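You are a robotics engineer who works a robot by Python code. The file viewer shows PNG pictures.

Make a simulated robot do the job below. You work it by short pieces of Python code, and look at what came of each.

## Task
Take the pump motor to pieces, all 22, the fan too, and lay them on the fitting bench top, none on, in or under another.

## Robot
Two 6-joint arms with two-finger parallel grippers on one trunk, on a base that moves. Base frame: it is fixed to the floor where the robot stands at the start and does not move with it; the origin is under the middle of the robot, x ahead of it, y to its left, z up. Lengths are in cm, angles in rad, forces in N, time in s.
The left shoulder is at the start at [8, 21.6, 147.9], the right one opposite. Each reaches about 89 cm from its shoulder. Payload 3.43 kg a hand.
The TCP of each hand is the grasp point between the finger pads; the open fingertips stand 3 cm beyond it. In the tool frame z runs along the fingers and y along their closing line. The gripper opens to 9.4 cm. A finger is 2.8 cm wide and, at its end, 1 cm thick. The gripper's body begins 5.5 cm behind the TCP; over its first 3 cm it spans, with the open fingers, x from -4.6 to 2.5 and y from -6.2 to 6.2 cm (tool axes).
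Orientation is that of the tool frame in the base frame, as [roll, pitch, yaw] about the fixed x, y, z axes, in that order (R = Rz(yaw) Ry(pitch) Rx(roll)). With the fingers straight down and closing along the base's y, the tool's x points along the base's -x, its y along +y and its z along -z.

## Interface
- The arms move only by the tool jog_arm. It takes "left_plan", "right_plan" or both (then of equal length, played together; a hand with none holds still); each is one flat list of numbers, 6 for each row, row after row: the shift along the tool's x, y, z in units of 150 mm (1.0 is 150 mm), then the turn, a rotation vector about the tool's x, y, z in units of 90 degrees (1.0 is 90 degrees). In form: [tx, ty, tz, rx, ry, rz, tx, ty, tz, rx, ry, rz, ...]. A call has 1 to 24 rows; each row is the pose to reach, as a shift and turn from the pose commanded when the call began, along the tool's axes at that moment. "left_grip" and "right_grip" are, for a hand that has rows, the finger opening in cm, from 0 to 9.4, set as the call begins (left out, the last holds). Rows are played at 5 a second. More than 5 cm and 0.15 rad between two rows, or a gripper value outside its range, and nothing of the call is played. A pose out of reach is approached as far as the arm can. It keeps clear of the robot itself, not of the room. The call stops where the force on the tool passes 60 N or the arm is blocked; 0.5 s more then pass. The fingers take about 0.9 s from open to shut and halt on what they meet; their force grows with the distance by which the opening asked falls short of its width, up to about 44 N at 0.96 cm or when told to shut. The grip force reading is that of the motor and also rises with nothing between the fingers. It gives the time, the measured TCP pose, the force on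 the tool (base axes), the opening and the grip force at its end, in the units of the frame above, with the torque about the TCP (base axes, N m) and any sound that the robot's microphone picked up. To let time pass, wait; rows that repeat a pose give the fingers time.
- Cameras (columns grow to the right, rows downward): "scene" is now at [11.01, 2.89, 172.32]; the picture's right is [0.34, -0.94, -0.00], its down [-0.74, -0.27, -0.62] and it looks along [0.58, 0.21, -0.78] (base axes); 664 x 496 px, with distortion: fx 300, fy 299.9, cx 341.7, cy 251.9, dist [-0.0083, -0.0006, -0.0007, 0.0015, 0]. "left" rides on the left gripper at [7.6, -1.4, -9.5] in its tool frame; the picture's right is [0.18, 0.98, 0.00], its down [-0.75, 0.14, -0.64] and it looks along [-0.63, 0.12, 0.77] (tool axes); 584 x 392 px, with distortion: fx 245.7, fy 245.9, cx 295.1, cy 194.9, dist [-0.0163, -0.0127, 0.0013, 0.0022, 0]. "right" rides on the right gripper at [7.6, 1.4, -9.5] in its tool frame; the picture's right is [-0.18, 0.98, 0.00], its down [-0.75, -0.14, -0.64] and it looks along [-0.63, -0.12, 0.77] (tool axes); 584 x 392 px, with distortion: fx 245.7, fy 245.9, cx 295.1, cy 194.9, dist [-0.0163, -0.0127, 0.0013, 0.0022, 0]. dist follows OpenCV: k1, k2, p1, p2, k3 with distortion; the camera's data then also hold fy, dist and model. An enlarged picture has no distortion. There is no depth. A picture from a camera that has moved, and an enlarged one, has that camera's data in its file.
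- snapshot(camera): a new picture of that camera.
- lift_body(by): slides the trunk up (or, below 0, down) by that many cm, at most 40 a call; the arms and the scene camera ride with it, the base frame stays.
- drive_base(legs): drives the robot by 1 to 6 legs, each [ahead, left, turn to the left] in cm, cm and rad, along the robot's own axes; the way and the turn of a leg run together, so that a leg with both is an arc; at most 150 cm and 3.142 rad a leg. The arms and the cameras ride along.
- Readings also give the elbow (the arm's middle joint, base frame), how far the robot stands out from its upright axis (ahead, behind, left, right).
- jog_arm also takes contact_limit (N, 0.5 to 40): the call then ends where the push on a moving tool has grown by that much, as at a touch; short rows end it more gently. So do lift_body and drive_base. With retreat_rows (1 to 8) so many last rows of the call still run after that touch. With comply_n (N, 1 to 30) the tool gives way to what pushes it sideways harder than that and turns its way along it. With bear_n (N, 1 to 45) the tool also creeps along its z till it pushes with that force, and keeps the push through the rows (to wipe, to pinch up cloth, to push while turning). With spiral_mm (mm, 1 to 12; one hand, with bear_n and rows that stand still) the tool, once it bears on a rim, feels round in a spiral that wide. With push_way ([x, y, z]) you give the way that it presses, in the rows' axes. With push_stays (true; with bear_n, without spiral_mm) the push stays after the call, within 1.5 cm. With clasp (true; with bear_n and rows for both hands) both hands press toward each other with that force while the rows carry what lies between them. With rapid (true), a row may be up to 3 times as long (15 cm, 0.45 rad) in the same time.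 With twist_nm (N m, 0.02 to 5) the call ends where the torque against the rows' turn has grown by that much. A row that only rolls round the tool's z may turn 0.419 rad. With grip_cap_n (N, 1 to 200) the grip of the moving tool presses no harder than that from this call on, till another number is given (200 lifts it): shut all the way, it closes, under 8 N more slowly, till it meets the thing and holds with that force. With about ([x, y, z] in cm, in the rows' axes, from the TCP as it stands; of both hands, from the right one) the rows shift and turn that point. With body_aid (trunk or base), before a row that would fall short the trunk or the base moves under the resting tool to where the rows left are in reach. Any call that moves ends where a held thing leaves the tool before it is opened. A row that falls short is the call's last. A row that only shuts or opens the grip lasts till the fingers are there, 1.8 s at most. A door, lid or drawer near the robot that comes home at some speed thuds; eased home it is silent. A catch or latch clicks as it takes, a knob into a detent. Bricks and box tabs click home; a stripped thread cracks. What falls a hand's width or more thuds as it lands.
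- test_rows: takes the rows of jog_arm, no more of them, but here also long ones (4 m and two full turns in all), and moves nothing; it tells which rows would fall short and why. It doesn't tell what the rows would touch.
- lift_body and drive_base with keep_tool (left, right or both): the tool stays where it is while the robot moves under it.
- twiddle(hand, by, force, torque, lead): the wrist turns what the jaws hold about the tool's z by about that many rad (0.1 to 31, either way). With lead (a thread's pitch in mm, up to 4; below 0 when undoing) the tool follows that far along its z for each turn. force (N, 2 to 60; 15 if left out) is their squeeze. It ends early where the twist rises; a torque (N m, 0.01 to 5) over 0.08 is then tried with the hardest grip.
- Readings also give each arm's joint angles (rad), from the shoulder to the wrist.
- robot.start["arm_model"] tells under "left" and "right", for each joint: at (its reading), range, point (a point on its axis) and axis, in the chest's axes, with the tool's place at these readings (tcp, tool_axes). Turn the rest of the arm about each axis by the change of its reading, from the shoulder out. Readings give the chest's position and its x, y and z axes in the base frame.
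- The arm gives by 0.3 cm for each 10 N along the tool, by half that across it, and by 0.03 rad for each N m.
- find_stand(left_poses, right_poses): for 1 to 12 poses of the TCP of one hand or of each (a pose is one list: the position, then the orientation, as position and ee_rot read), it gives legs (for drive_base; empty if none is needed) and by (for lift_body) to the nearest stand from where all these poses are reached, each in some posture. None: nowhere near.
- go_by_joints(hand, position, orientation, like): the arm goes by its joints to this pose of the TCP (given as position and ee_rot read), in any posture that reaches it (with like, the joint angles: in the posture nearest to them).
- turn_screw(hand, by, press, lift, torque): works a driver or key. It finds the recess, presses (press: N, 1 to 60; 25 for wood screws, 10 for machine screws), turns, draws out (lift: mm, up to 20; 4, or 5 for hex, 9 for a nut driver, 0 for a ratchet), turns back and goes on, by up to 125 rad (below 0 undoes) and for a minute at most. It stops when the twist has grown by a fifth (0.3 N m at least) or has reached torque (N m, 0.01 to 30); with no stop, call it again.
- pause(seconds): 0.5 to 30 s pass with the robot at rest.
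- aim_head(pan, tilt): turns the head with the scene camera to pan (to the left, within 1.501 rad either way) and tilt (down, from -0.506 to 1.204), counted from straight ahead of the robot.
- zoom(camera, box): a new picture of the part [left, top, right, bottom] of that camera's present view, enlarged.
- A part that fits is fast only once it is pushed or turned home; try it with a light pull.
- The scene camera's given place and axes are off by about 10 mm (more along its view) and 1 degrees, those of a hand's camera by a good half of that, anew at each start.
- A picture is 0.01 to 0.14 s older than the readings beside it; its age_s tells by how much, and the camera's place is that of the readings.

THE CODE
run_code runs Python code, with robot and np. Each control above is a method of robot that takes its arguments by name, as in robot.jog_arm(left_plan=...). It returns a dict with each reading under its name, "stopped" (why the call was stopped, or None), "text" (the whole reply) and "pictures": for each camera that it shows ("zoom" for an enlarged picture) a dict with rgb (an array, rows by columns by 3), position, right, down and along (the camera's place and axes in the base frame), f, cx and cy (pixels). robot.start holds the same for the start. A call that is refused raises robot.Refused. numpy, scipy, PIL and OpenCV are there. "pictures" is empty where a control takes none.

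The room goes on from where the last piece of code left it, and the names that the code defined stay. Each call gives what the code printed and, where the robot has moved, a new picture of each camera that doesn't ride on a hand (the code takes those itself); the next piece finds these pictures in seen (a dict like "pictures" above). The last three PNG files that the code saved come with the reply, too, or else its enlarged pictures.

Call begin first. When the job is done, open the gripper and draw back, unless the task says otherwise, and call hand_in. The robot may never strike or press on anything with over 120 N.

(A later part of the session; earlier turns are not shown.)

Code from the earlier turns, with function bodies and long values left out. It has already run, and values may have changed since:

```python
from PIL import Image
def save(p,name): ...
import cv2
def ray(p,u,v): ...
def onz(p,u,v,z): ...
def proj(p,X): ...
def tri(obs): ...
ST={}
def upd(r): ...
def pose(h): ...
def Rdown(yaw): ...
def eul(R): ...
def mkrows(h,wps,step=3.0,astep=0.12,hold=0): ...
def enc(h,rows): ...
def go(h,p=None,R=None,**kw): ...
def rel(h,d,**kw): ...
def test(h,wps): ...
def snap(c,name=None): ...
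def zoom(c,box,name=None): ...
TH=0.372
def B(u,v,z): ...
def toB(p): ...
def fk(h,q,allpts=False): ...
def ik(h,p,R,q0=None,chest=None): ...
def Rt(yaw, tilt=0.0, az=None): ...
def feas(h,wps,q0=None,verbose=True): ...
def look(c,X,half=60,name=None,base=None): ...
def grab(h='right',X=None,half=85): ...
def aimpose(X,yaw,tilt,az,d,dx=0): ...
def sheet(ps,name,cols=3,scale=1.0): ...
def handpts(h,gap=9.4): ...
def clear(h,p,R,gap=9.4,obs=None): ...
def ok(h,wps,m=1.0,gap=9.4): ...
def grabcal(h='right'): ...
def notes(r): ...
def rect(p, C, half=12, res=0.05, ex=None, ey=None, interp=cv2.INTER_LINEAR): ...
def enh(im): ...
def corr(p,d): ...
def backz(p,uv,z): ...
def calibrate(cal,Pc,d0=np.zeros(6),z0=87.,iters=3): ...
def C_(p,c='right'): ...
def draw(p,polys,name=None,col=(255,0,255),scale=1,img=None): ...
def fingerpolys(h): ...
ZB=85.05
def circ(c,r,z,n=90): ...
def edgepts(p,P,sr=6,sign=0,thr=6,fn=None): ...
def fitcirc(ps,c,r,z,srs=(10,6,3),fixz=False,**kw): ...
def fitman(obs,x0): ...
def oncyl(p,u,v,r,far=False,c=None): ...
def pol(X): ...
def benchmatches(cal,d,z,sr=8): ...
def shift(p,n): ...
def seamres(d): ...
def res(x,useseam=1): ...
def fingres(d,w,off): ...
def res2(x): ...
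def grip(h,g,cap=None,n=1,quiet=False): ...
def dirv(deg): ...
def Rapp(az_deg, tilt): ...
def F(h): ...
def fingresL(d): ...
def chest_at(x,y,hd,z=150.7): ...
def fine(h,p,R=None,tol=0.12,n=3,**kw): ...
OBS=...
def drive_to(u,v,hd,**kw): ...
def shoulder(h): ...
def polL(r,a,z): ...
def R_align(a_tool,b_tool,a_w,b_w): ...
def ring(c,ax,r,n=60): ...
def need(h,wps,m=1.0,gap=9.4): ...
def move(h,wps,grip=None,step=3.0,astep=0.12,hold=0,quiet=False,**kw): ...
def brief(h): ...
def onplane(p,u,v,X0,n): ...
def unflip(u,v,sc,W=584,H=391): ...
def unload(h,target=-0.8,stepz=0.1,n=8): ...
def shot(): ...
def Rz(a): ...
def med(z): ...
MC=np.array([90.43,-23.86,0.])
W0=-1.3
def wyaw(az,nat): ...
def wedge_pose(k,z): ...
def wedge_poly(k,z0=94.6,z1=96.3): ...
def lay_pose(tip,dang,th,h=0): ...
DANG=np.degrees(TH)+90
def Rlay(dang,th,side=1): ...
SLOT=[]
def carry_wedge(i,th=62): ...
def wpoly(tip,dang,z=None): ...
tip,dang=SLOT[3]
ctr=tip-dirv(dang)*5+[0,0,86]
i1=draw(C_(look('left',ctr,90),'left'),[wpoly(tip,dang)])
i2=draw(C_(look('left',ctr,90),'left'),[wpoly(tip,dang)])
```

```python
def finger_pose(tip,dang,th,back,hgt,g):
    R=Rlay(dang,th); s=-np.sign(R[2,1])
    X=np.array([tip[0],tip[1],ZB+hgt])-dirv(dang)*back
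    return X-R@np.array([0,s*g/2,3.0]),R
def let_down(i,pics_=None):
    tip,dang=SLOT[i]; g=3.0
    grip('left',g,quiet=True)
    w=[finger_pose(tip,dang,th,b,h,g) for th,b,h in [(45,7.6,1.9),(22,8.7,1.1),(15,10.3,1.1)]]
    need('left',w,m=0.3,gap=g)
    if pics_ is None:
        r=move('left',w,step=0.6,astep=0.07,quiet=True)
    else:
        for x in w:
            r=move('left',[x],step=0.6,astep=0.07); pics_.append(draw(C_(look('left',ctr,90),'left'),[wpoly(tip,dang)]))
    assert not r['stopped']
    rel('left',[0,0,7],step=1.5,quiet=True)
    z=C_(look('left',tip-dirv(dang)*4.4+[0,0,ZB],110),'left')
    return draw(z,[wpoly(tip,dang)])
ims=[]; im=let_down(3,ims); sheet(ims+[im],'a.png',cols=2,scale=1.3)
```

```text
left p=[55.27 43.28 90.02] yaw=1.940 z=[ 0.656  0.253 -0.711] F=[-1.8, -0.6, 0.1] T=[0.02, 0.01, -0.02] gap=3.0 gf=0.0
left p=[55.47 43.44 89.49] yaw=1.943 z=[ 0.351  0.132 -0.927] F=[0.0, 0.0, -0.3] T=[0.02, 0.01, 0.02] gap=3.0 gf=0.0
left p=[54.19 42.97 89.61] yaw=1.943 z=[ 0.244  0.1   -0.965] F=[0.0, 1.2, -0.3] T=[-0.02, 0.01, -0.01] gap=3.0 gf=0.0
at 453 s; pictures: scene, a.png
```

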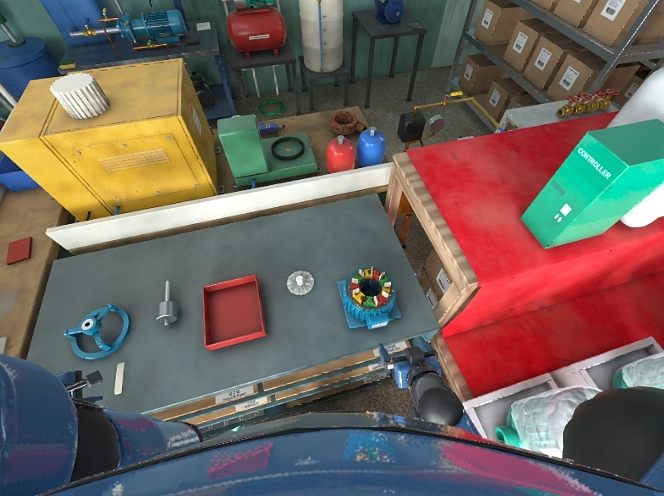

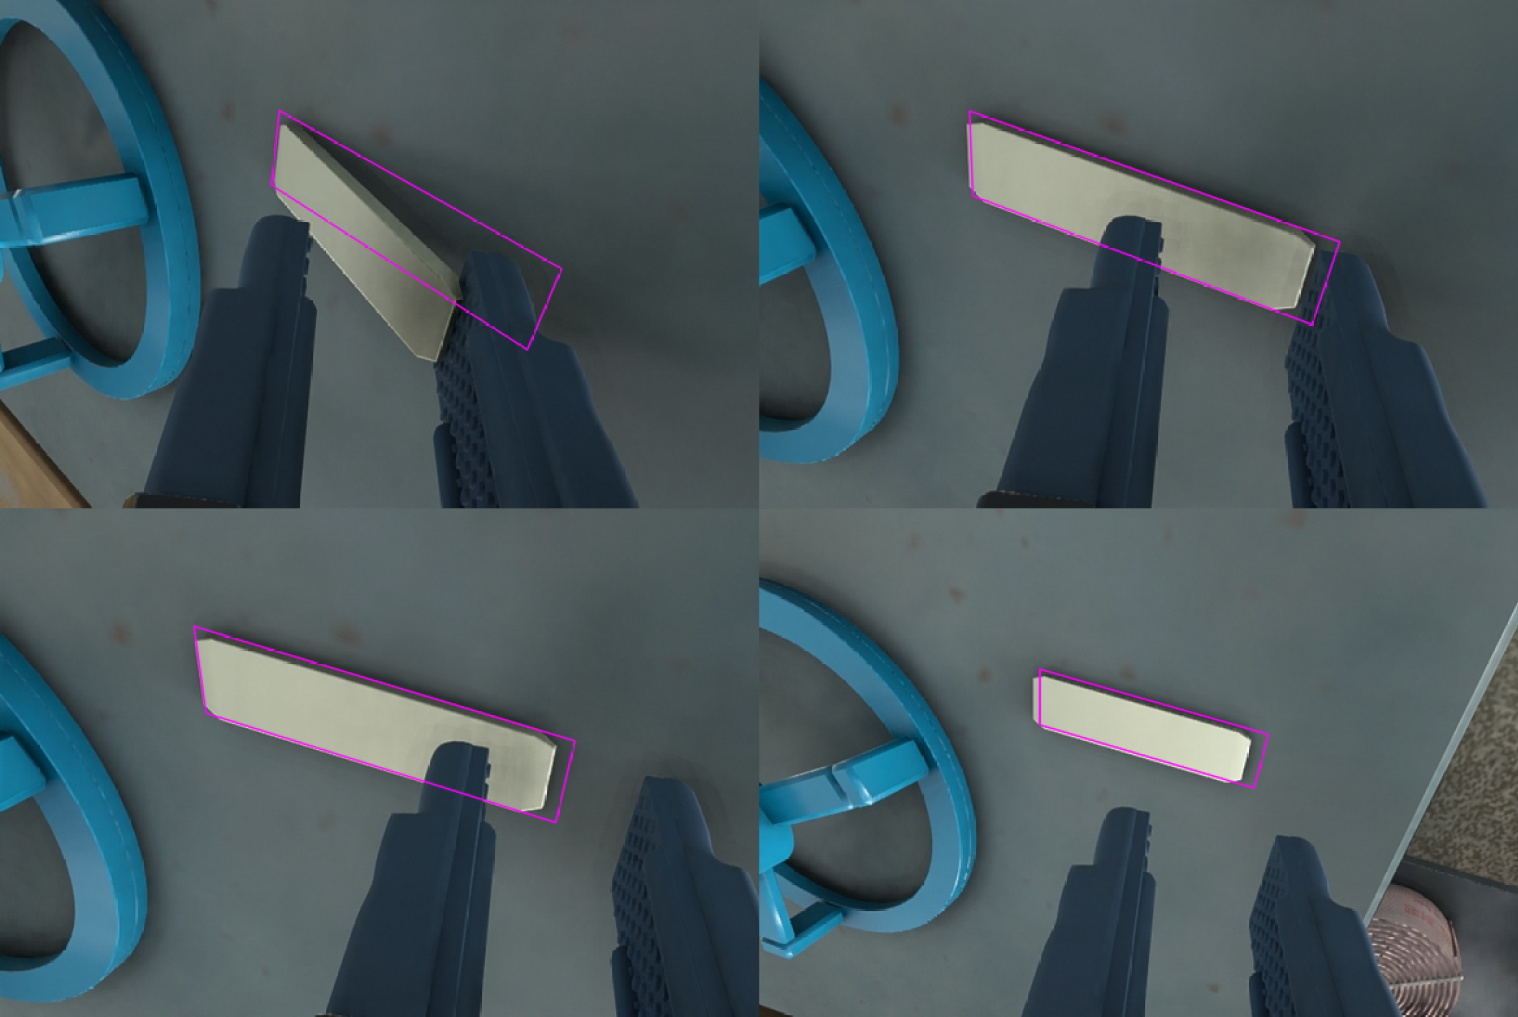

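```python
def fetch_wedge(k):
    P,R=wedge_pose(k,102.5)
    p0,R0=pose('left')
    w=[(p0*[1,1,0]+[0,0,max(p0[2],101)],None),(B(72,-6,103),Rt(0.9,0.1,0.4)),(B(76,-36,103.5),Rz(-10)),(P,R)]
    move('left',need('left',w,gap=3),grip=1.5,quiet=True)
    fine('left',P*[1,1,0]+[0,0,100.6],R,tol=0.15,n=2)
    z=C_(look('left',P-[0,0,7],60),'left'); im=draw(z,[wedge_poly(k,94.9,96.55)])
    r=go('left',P*[1,1,0]+[0,0,98.15],R,contact_limit=3,step=0.5)
    if pose('left')[0][2]>98.5: Image.fromarray(im).save('a.png'); raise RuntimeError('stopped high')
    grip('left',0,cap=200)
    if not 0.18<ST['left_finger_gap']<0.45: raise RuntimeError('bad grip')
    r=go('left',P*[1,1,0]+[0,0,101],R,contact_limit=8,step=0.4,quiet=True)
    if r['stopped']: print(brief('left')); raise RuntimeError('drag')
    r=go('left',P*[1,1,0]+[0,0,107.6],R,contact_limit=8,step=0.6)
    if r['stopped'] or pose('left')[0][2]<107.2 or ST['left_finger_gap']<0.18: raise RuntimeError('lift')
    zr=look('right',P*[1,1,0]+[0,0,99],65)['rgb'][::-1,::-1]
    return [im,zr]
ims=fetch_wedge(3); sheet(ims,'a.png',cols=2)
```

```text
left p=[ 88.08 -19.59 100.57] yaw=-1.075 z=[-0.004  0.002 -1.   ] F=[-0.2, 0.0, -0.8] T=[0.06, -0.03, 0.04] gap=1.46 gf=0.0
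left p=[ 88.03 -19.48  98.18] yaw=-1.068 z=[ 0.     0.005 -1.   ] F=[0.1, -0.6, 0.1] T=[-0.03, -0.01, 0.02] gap=1.46 gf=0.0
left p=[ 88.03 -19.49  98.16] yaw=-1.068 z=[ 0.     0.005 -1.   ] F=[0.0, 0.5, 1.0] T=[-0.02, 0.03, -0.05] gap=0.26 gf=44.7
left p=[ 87.9  -19.52 107.52] yaw=-1.067 z=[ 0.003 -0.005 -1.   ] F=[0.1, 0.6, 0.3] T=[-0.01, -0.01, 0.02] gap=0.26 gf=44.2
at 468 s; pictures: scene, a.png
```

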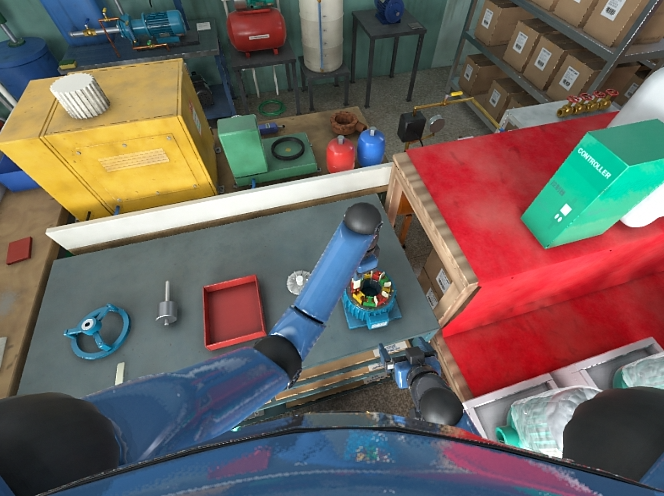

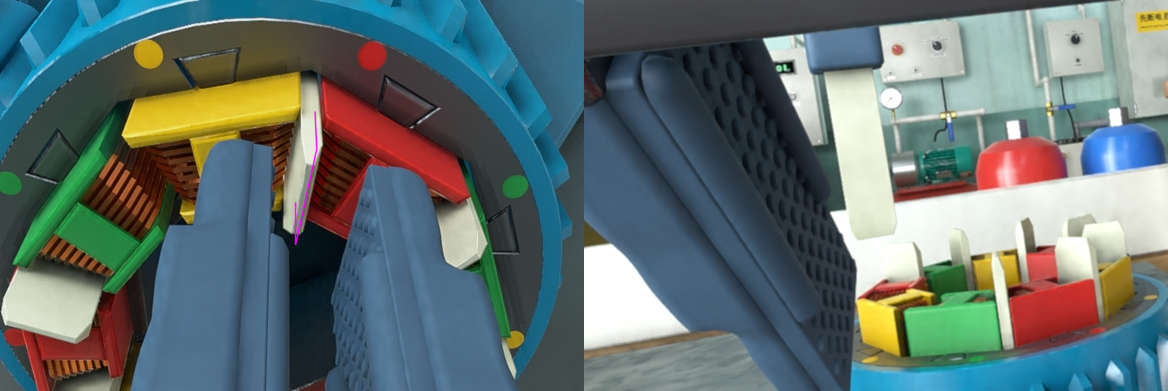

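```python
carry_wedge(4); a_=let_down(4)
ims=fetch_wedge(5); carry_wedge(5); b_=let_down(5)
sheet([a_]+ims+[b_],'a.png',cols=2)
```

```text
left p=[53.45 46.38 91.23] yaw=2.011 z=[ 0.8    0.379 -0.465] F=[0.4, 0.1, -0.6] T=[0.01, 0.01, 0.01] gap=0.26 gf=43.9
left p=[53.29 46.61 90.11] yaw=2.013 z=[ 0.796  0.377 -0.473] F=[-0.8, -0.4, -0.3] T=[0.02, -0.03, -0.01] gap=0.26 gf=43.6
left p=[ 85.81 -25.46 100.62] yaw=0.326 z=[ 0.001  0.001 -1.   ] F=[-0.2, -0.3, 0.4] T=[0.04, 0.04, -0.02] gap=1.44 gf=0.0
left p=[ 85.75 -25.46  98.19] yaw=0.326 z=[ 0.001  0.001 -1.   ] F=[-0.1, 0.1, 0.1] T=[-0.02, 0.0, 0.02] gap=1.44 gf=0.1
left p=[ 85.77 -25.47  98.18] yaw=0.326 z=[ 0.001  0.001 -1.   ] F=[-0.8, 0.1, 0.5] T=[0.01, -0.01, 0.01] gap=0.24 gf=44.6
left p=[ 85.67 -25.25 107.56] yaw=0.326 z=[ 0.001  0.001 -1.   ] F=[-0.3, 0.1, 0.6] T=[0.0, 0.03, -0.01] gap=0.24 gf=44.1
left p=[52.25 49.77 91.41] yaw=2.081 z=[ 0.77   0.432 -0.47 ] F=[0.7, -1.0, 0.2] T=[-0.03, 0.01, 0.03] gap=0.24 gf=43.7
left p=[52.19 49.79 90.07] yaw=2.083 z=[ 0.769  0.433 -0.47 ] F=[-0.2, -0.2, 0.2] T=[-0.03, -0.04, 0.02] gap=0.24 gf=43.9
at 516 s; pictures: scene, a.png
```

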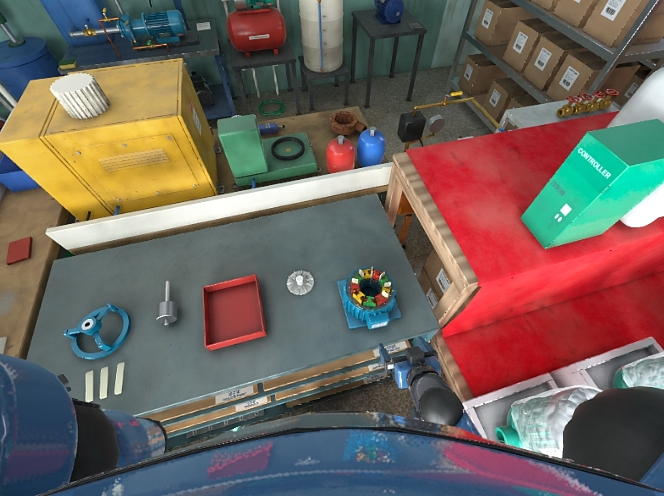

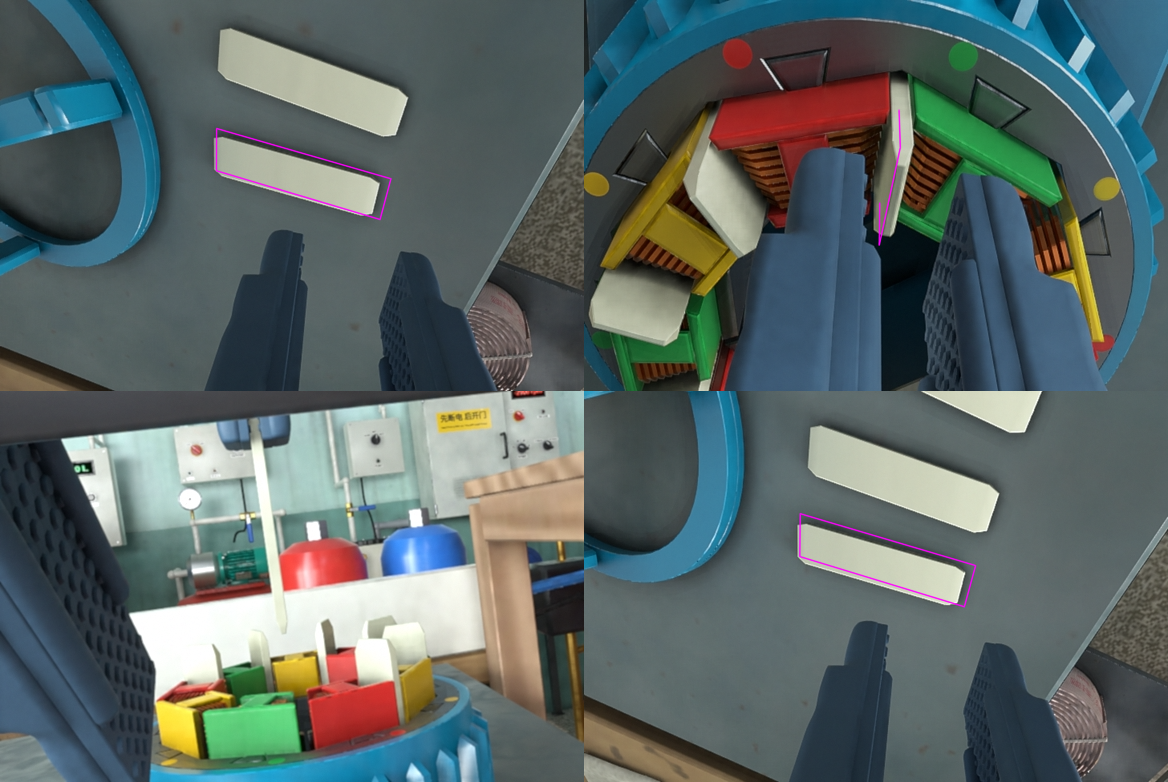

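```python
ims=[]
for k,i in [(2,2),(6,6)]:
    ims+=fetch_wedge(k); carry_wedge(i); ims.append(let_down(i))
sheet(ims,'a.png',cols=3)
```

```text
left p=[ 91.16 -19.33 100.68] yaw=-1.764 z=[ 0.001 -0.002 -1.   ] F=[0.2, -0.1, -0.1] T=[0.02, 0.01, -0.02] gap=1.49 gf=0.0
left p=[ 91.46 -19.13  98.07] yaw=-1.765 z=[-0.001  0.006 -1.   ] F=[0.3, 0.2, 0.3] T=[-0.03, -0.02, 0.01] gap=1.49 gf=0.0
left p=[ 91.43 -19.04  98.19] yaw=-1.773 z=[-0.     0.006 -1.   ] F=[0.2, -0.1, -0.9] T=[0.0, -0.02, -0.01] gap=0.28 gf=43.9
left p=[ 91.41 -19.16 107.59] yaw=-1.764 z=[ 0.    -0.002 -1.   ] F=[0.3, 0.0, 0.2] T=[0.01, 0.01, 0.01] gap=0.28 gf=44.0
left p=[56.17 39.83 91.27] yaw=1.873 z=[ 0.843  0.262 -0.471] F=[-0.4, -0.2, -1.3] T=[0.0, -0.01, 0.01] gap=0.28 gf=44.3
left p=[55.85 39.73 90.21] yaw=1.871 z=[ 0.844  0.26  -0.469] F=[0.9, 0.0, -0.8] T=[0.01, 0.0, -0.01] gap=0.28 gf=43.8
left p=[ 87.74 -28.05 100.65] yaw=1.028 z=[-0.002  0.001 -1.   ] F=[0.7, 0.3, -0.1] T=[0.03, 0.0, 0.02] gap=1.48 gf=0.0
left p=[ 88.   -28.02  98.03] yaw=1.028 z=[-0.004  0.002 -1.   ] F=[0.2, -0.4, -1.1] T=[-0.01, 0.01, 0.03] gap=1.48 gf=0.0
left p=[ 87.99 -28.04  98.  ] yaw=1.028 z=[ 0.006  0.002 -1.   ] F=[0.5, -0.7, -1.2] T=[-0.04, 0.01, 0.02] gap=0.25 gf=44.2
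left p=[ 88.06 -27.87 107.36] yaw=1.027 z=[-0.002  0.001 -1.   ] F=[-0.7, 0.7, 0.2] T=[0.01, 0.01, -0.02] gap=0.25 gf=43.6
left p=[50.91 53.13 91.37] yaw=2.155 z=[ 0.737  0.484 -0.472] F=[0.3, -0.2, 0.1] T=[0.0, 0.01, 0.02] gap=0.25 gf=43.5
left p=[50.8  53.14 90.25] yaw=2.154 z=[ 0.737  0.487 -0.469] F=[0.0, 0.4, -0.4] T=[-0.02, 0.0, 0.05] gap=0.25 gf=43.9
at 585 s; pictures: scene, a.png
```

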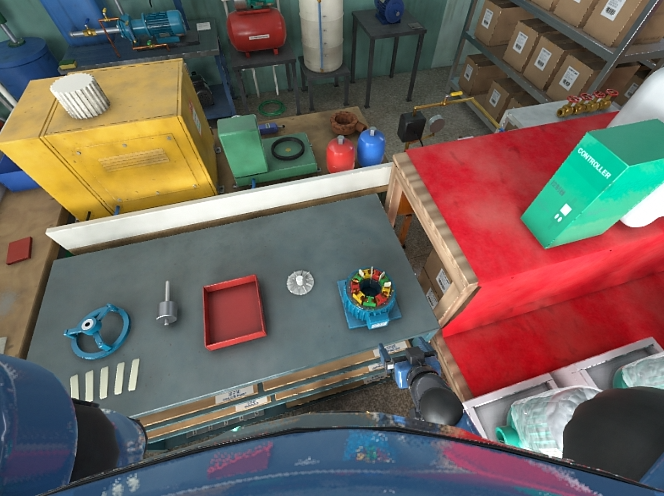

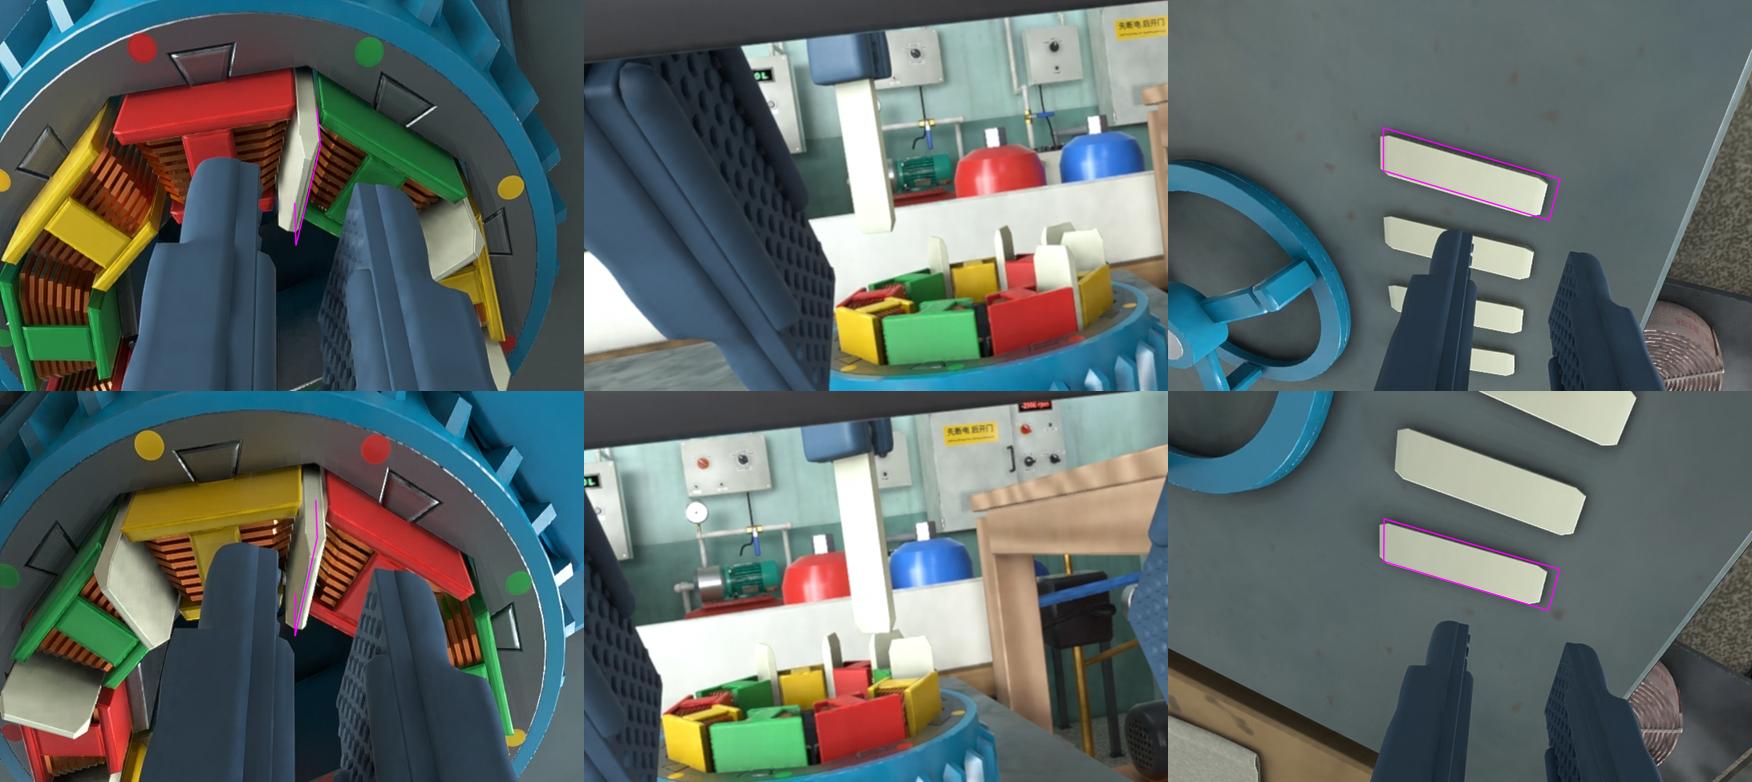

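```python
top=B(67.0,5.9,0); dang=np.degrees(TH)-16; SLOT.append((top+dirv(dang)*8.8,dang))
for i in (0,7,8,9):
    tip,dang=SLOT[i]; p,R=lay_pose(tip,dang,62)
    w=[(p+[0,0,12],Rlay(dang,15)),(p+[0,0,3.5],R),(p,R)]+[finger_pose(tip,dang,th,b,h,3) for th,b,h in [(45,7.6,1.9),(22,8.7,1.1),(15,10.3,1.1)]]
    print(i,end=' '); test('left',w)
ims=[]
for k,i in [(1,1),(7,0)]:
    ims+=fetch_wedge(k); carry_wedge(i); ims.append(let_down(i))
sheet(ims,'a.png',cols=3)
```

```text
0 every row is in reach
7 every row is in reach
8 left hand would fall short: row 3 (row 3: the arm is stretched; short by 0.8 cm and 0.0 rad; another posture of the arm reaches the last pose; with body_aid the robot looks for a place from which the rows are in reach)
9 left hand would fall short: row 2, 3, 4, 5, 6 (row 2: the arm would meet the robot's body; short by 6.7 cm and 0.663 rad; another posture of the arm reaches the last pose; with body_aid the robot looks for a place from which the rows are in reach)
left p=[ 94.18 -20.81 100.63] yaw=0.677 z=[ 0.003 -0.005 -1.   ] F=[0.4, 0.6, -1.0] T=[-0.03, 0.01, -0.01] gap=1.5 gf=0.1
left p=[ 94.17 -20.97  98.32] yaw=0.671 z=[ 0.004  0.005 -1.   ] F=[0.5, 0.0, 0.9] T=[0.02, 0.03, -0.03] gap=1.5 gf=0.1
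left p=[ 94.23 -20.86  98.04] yaw=0.671 z=[ 0.004  0.005 -1.   ] F=[0.2, -0.4, -0.3] T=[-0.02, -0.01, 0.02] gap=0.27 gf=44.2
left p=[ 94.36 -20.78 107.47] yaw=0.678 z=[-0.004 -0.006 -1.   ] F=[-0.5, 0.2, -1.1] T=[-0.02, 0.0, 0.04] gap=0.27 gf=44.7
left p=[57.3  36.44 91.3 ] yaw=1.800 z=[ 0.86   0.2   -0.469] F=[-0.1, -0.4, -0.4] T=[0.0, 0.03, 0.02] gap=0.27 gf=44.1
left p=[57.46 36.29 90.12] yaw=1.801 z=[ 0.861  0.203 -0.467] F=[-0.2, -0.1, 1.0] T=[0.02, 0.01, -0.01] gap=0.27 gf=44.0
left p=[ 91.18 -28.58 100.59] yaw=-1.420 z=[-0.003 -0.004 -1.   ] F=[-0.3, 0.1, 0.3] T=[0.01, 0.0, -0.02] gap=1.43 gf=0.2
left p=[ 91.13 -28.63  98.31] yaw=-1.419 z=[ 0.006 -0.001 -1.   ] F=[0.4, -0.6, 0.1] T=[0.02, 0.04, -0.01] gap=1.43 gf=0.0
left p=[ 91.12 -28.62  98.19] yaw=-1.419 z=[ 0.006 -0.001 -1.   ] F=[-0.2, -0.2, -0.1] T=[-0.01, 0.01, 0.01] gap=0.26 gf=43.9
left p=[ 90.95 -28.67 107.62] yaw=-1.419 z=[-0.005  0.004 -1.   ] F=[0.4, 0.5, -0.2] T=[0.01, 0.0, -0.02] gap=0.26 gf=44.1
left p=[58.75 33.33 91.39] yaw=1.735 z=[ 0.87   0.145 -0.472] F=[0.1, 1.1, -0.6] T=[-0.01, 0.03, 0.0] gap=0.26 gf=43.9
left p=[58.83 33.22 90.09] yaw=1.735 z=[ 0.87   0.145 -0.472] F=[-0.4, 0.3, 0.2] T=[0.02, 0.04, 0.01] gap=0.26 gf=44.2
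at 648 s; pictures: scene, a.png
```

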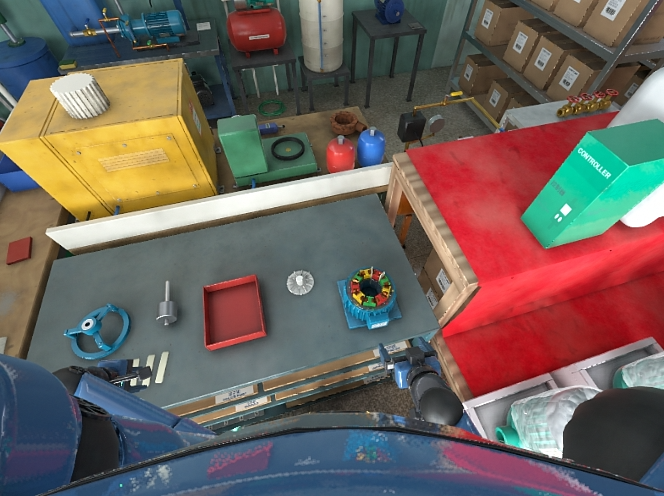

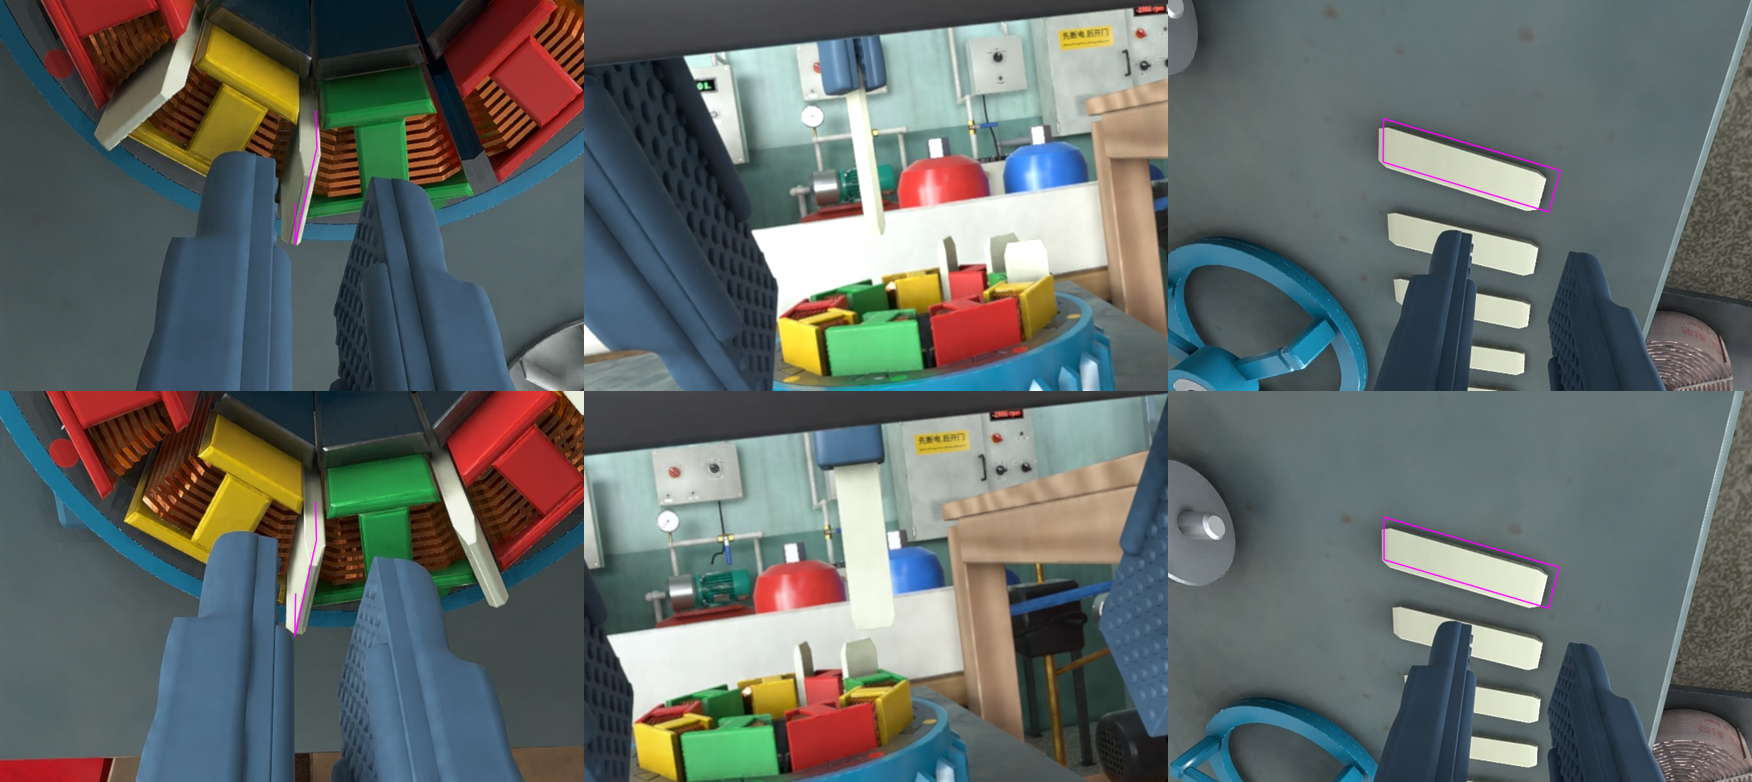

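```python
ims=[]
ims+=fetch_wedge(0); carry_wedge(7); ims.append(let_down(7))
ims+=fetch_wedge(8)
tip,dang=SLOT[8]; p,R=lay_pose(tip,dang,62,h=0.05)
w=[(B(76,-38,107),Rt(-0.2,0.15,-0.3)),(B(72,-8,104.5),Rt(0.9,0.2,0.4)),(p+[0,0,15],Rlay(dang,15))]
move('left',need('left',w,gap=0.5),quiet=True)
upd(robot.lift_body(by=-3))
move('left',need('left',[(p+[0,0,3.5],R)],gap=0.5),quiet=True)
fine('left',p+[0,0,1.2],R,tol=0.2,n=1); go('left',p,R,contact_limit=2.5,step=0.3)
ims.append(let_down(8))
upd(robot.lift_body(by=3))
sheet(ims,'a.png',cols=3)
```

```text
left p=[ 95.34 -23.99 100.41] yaw=-0.019 z=[ 0.001  0.004 -1.   ] F=[0.7, -0.7, 0.4] T=[-0.02, 0.01, 0.02] gap=1.48 gf=0.0
left p=[ 95.32 -23.8   98.13] yaw=-0.028 z=[ 0.001 -0.005 -1.   ] F=[-0.9, -0.3, -0.1] T=[0.01, 0.02, 0.0] gap=1.48 gf=0.1
left p=[ 95.33 -23.84  98.1 ] yaw=-0.028 z=[ 0.001 -0.005 -1.   ] F=[0.8, -0.2, -0.4] T=[-0.02, -0.01, 0.04] gap=0.25 gf=44.0
left p=[ 95.27 -23.76 107.49] yaw=-0.020 z=[-0.001  0.003 -1.   ] F=[-0.3, 0.7, 0.2] T=[0.0, -0.02, 0.01] gap=0.25 gf=43.7
left p=[49.54 56.59 91.28] yaw=2.221 z=[ 0.702  0.533 -0.473] F=[0.8, -0.5, -0.2] T=[0.02, -0.02, 0.0] gap=0.25 gf=44.1
left p=[49.48 56.37 90.23] yaw=2.220 z=[ 0.703  0.537 -0.465] F=[0.7, -0.2, -0.5] T=[-0.01, 0.0, 0.02] gap=0.25 gf=44.3
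left p=[ 94.03 -27.09 100.58] yaw=-0.719 z=[ 0.002  0.003 -1.   ] F=[-0.2, 0.8, 0.0] T=[0.01, 0.02, 0.01] gap=1.49 gf=0.1
left p=[ 94.01 -27.16  98.06] yaw=-0.719 z=[ 0.002  0.003 -1.   ] F=[0.0, -0.4, -0.9] T=[-0.03, -0.01, 0.0] gap=1.49 gf=0.0
left p=[ 94.06 -27.17  98.06] yaw=-0.719 z=[ 0.002  0.003 -1.   ] F=[0.4, -0.7, -0.6] T=[0.03, -0.01, -0.01] gap=0.28 gf=43.9
left p=[ 94.05 -27.11 107.58] yaw=-0.727 z=[-0.003 -0.005 -1.   ] F=[0.8, 0.2, 0.3] T=[0.02, -0.01, -0.02] gap=0.28 gf=43.9
left p=[48.14 59.93 91.42] yaw=2.291 z=[ 0.666  0.582 -0.466] F=[-0.5, 1.1, 0.0] T=[-0.01, 0.0, -0.01] gap=0.28 gf=43.7
left p=[48.33 59.62 90.  ] yaw=2.291 z=[ 0.661  0.584 -0.471] F=[0.7, 0.0, 0.2] T=[-0.01, 0.03, -0.01] gap=0.28 gf=44.3
at 720 s; pictures: scene, a.png
```

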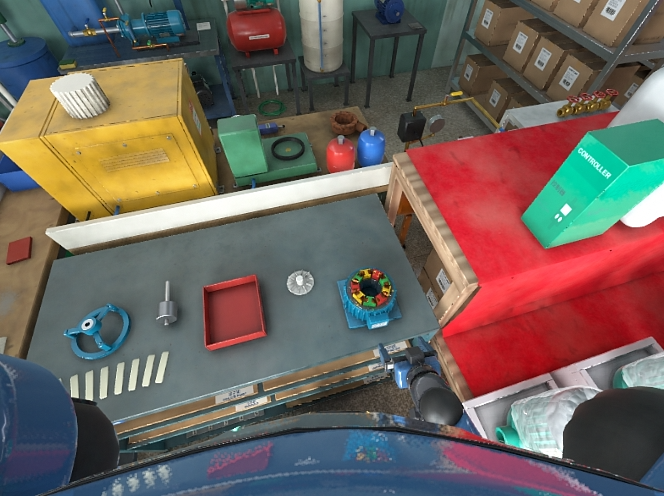

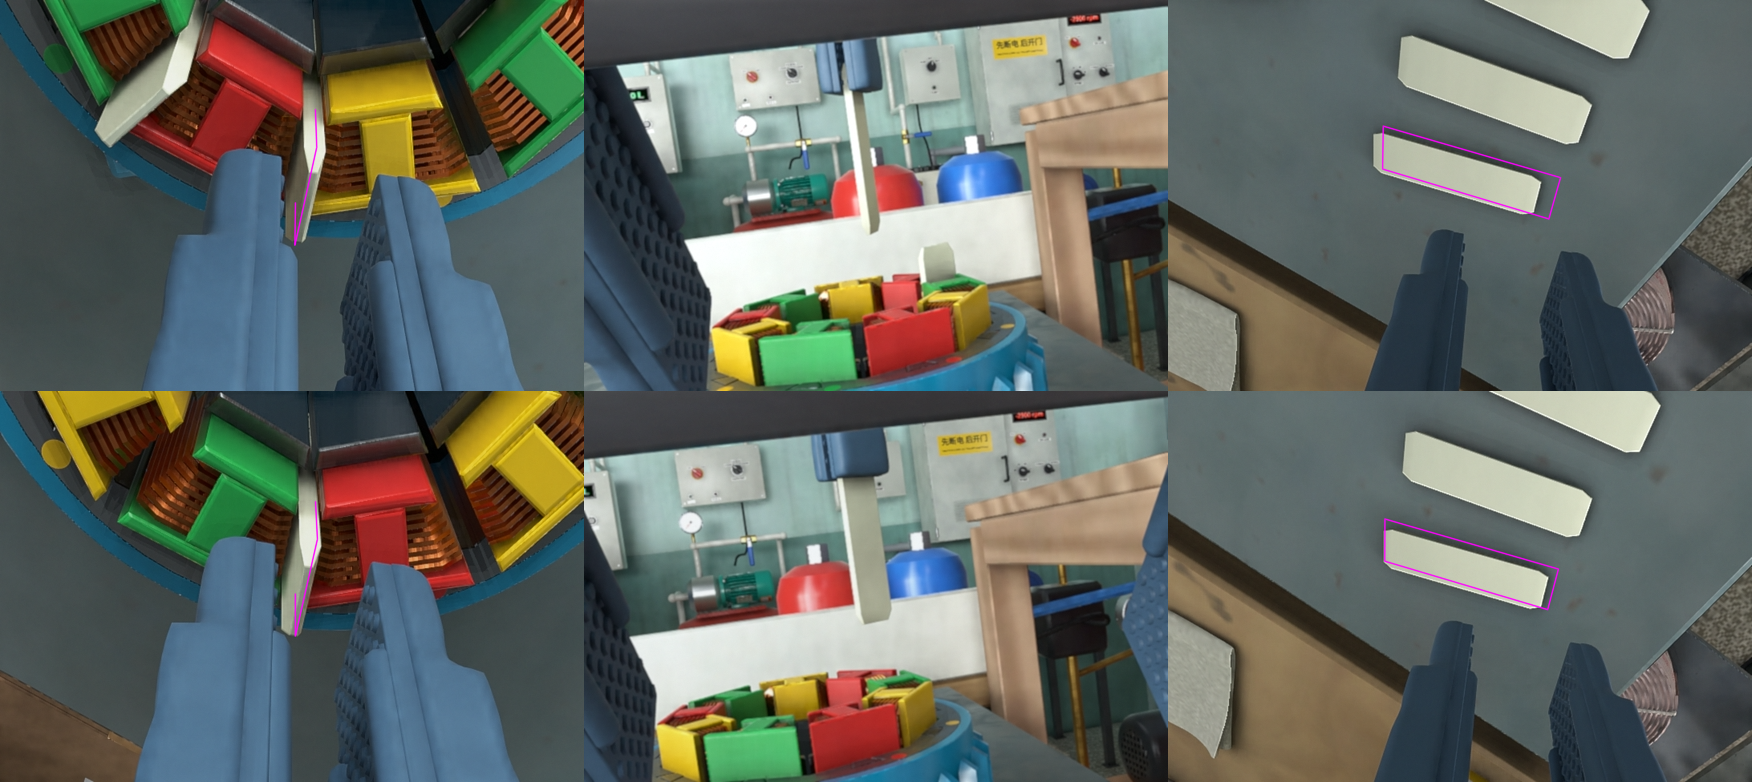

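```python
OBS[0]=('cyl',MC[:2],6.2,95.0)
OBS.append(('box',(66,77,6,43),85.5))
p0,R0=pose('left')
w=[(p0*[1,1,0]+[0,0,103],None),(B(72,-6,103),Rt(0.9,0.1,0.4)),(B(76,-36,103.5),Rz(-10)),(MC+dirv(-21.3)*3+[0,0,102],Rz(-21.3))]
move('left',need('left',w,gap=9.4),grip=9.4)
zc1=C_(look('left',MC+dirv(158.7)*1.5+[0,0,94.9],80),'left')
im=rect(zc1,[MC[0],MC[1],94.9],half=7.5,res=0.0125,ex=np.array([1.,0,0]),ey=np.array([0,-1.,0]),interp=cv2.INTER_CUBIC)
def topx(P): return (np.array(P)[:,:2]-MC[:2])*[1,-1]/0.0125+600
def coil_poly(k,r0=3.45,w0=1.05,r1=5.75,w1=1.85,z=94.9):
    az=W0+20+40*k; d=dirv(az); n=dirv(az+90)
    return [MC+d*r+n*w+[0,0,z] for r,w in [(r0,w0),(r0,-w0),(r1,-w1),(r1,w1),(r0,w0)]]
for k in range(9): cv2.polylines(im,[np.round(topx(coil_poly(k))).astype(np.int32)],False,(255,0,255),1,cv2.LINE_AA)
Image.fromarray(im).save('a.png')
```

```text
left p=[ 92.93 -25.05 102.35] yaw=-0.375 z=[ 0.004 -0.002 -1.   ] F=[-0.4, 0.2, 0.0] T=[0.0, -0.02, 0.01] gap=9.4 gf=0.1
at 729 s; pictures: scene, a.png
```

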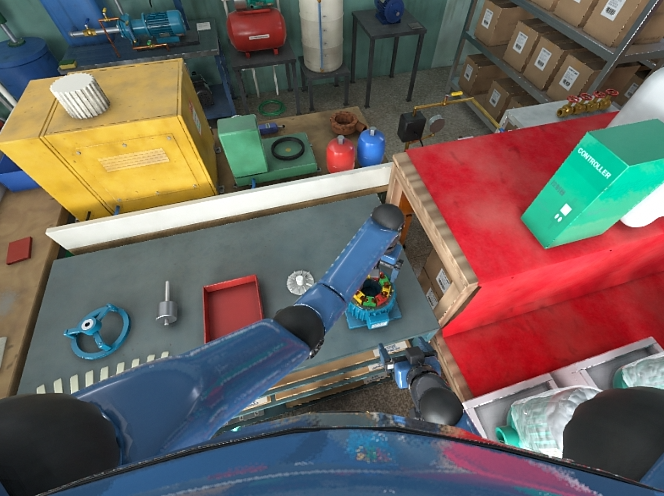

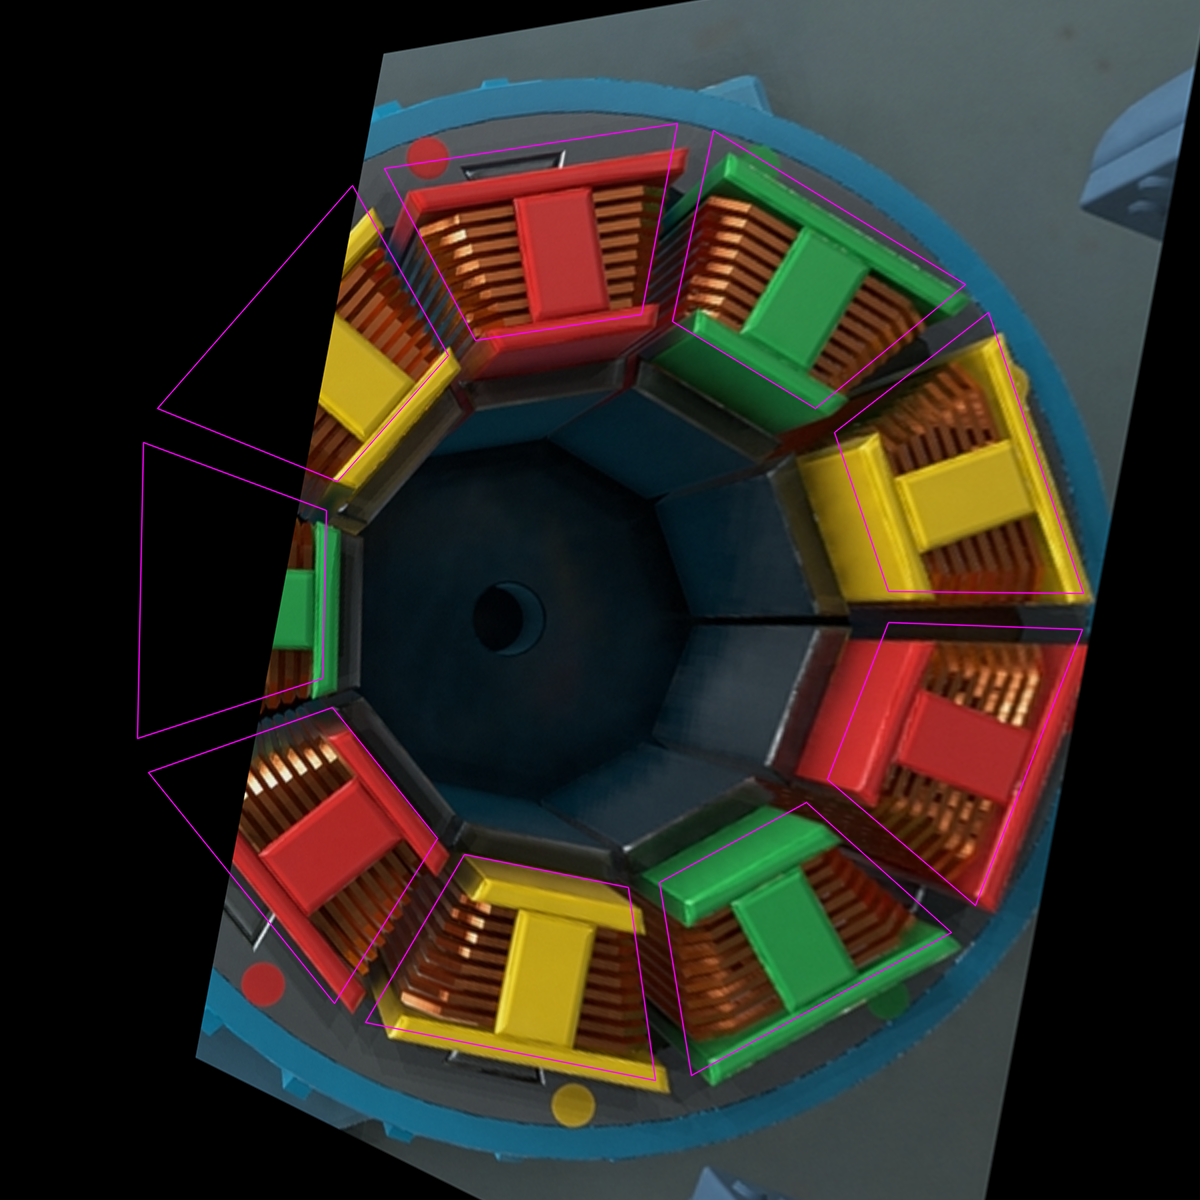

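```python
move('left',need('left',[(B(76,-36,103.5),Rz(-10)),(B(72,-8,103),Rdown(0.2))]))
drive_to(22,-30,0.2)
print(toB(pose('right')[0]),toB(pose('left')[0]),toB(shoulder('right')))
def coil_az(k): return W0+20+40*k
def coil_pose(k,z,flip=None,lat=0.,r=4.61):
    az=coil_az(k)
    y=wyaw(az+90,15) if flip is None else az+flip*90
    return MC+dirv(az)*r+dirv(az+90)*lat+[0,0,z],Rz(y),y
for k in range(9): print(k,coil_az(k),coil_pose(k,0)[2])
move('right',need('right',[(B(60,-53,103),Rt(TH,0.3)),(MC+[0,0,103],Rdown(TH))]),grip=9.4)
z=C_(look('right',MC+[0,0,94],95))
x=fitcirc([z],MC[:2],7.886,92.474,srs=(10,4,3),fixz=True)
draw(z,[coil_poly(k,3.52,1.06,5.7,1.73) for k in range(9)],'a.png',scale=2);
```

```text
left p=[ 70.55  18.91 102.69] yaw=0.198 z=[-0.002 -0.001 -1.   ] F=[-0.9, -1.2, -0.5] T=[-0.03, 0.05, 0.01] gap=9.4 gf=0.2
[-7.390316855419421, 0.7588148218113525, 0.09800000000000002] [] None [ 21.702 -29.388   0.   ] 0.203
[ 48.477 -50.784 100.24 ] [ 62.293  -1.205 102.9  ] [ 25.465 -52.399 150.853]
0 18.7 -71.3
1 58.7 -31.30000000000001
2 98.7 8.699999999999989
3 138.7 48.69999999999999
4 178.7 88.69999999999999
5 218.7 -51.30000000000001
6 258.7 -11.300000000000011
7 298.7 28.69999999999999
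8 338.7 68.69999999999999
right p=[ 90.99 -23.86 102.63] yaw=0.371 z=[-0.009  0.002 -1.   ] F=[0.8, 0.4, -0.5] T=[-0.03, -0.02, 0.04] gap=9.4 gf=0.0
circle [ 90.155 -23.995   7.745  92.474] n 82 med 0.05473828892027477
at 737 s; pictures: scene, a.png
```

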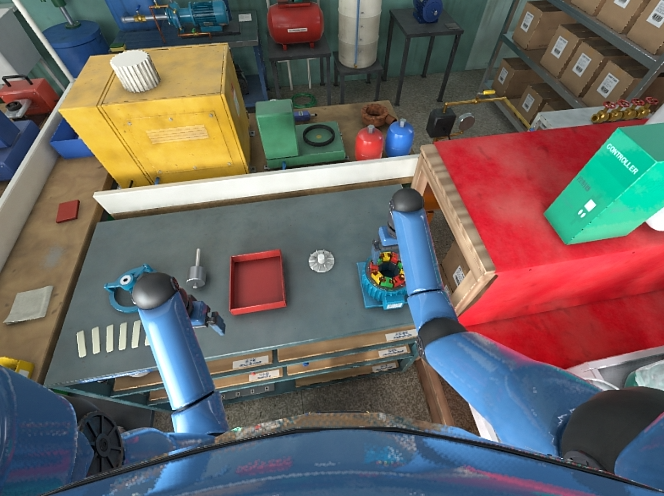

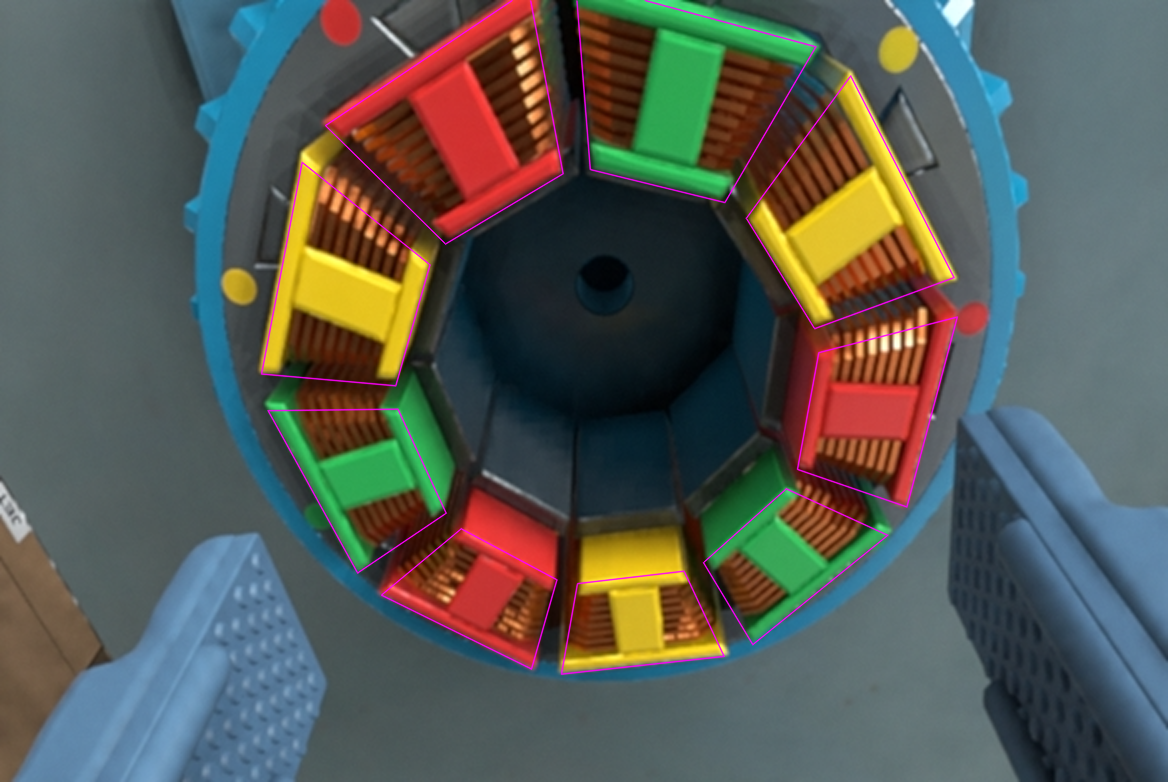

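```python
def cpoly(k): return coil_poly(k,3.52,1.06,5.7,1.73)
k=2; P,R,y=coil_pose(k,100.0)
move('right',need('right',[(P+[0,0,2],R)]),grip=3.8)
fine('right',P*[1,1,0]+[0,0,98.6],R,tol=0.1)
z=C_(look('right',P*[1,1,0]+[0,0,95],55)); i1=draw(z,[cpoly(k)],scale=1.5)
r=fine('right',P*[1,1,0]+[0,0,96.5],R,tol=0.1,contact_limit=3,step=0.4)
z=C_(look('right',P*[1,1,0]+[0,0,95],55)); i2=draw(z,[cpoly(k)],scale=1.5)
sheet([i1,i2],'a.png',cols=2)
```

```text
right p=[ 89.64 -19.34 101.98] yaw=0.153 z=[ 0.004 -0.006 -1.   ] F=[0.1, -0.5, -0.1] T=[0.01, 0.0, -0.02] gap=3.78 gf=0.1
right p=[ 89.65 -19.22  98.73] yaw=0.146 z=[ 0.002  0.003 -1.   ] F=[-0.1, 0.0, -0.9] T=[-0.02, 0.01, 0.02] gap=3.78 gf=0.1
right p=[ 89.8  -19.43  96.48] yaw=0.154 z=[ 0.001  0.001 -1.   ] F=[-0.3, -0.2, 0.2] T=[-0.04, 0.0, -0.04] gap=3.78 gf=0.1
at 745 s; pictures: scene, a.png
```

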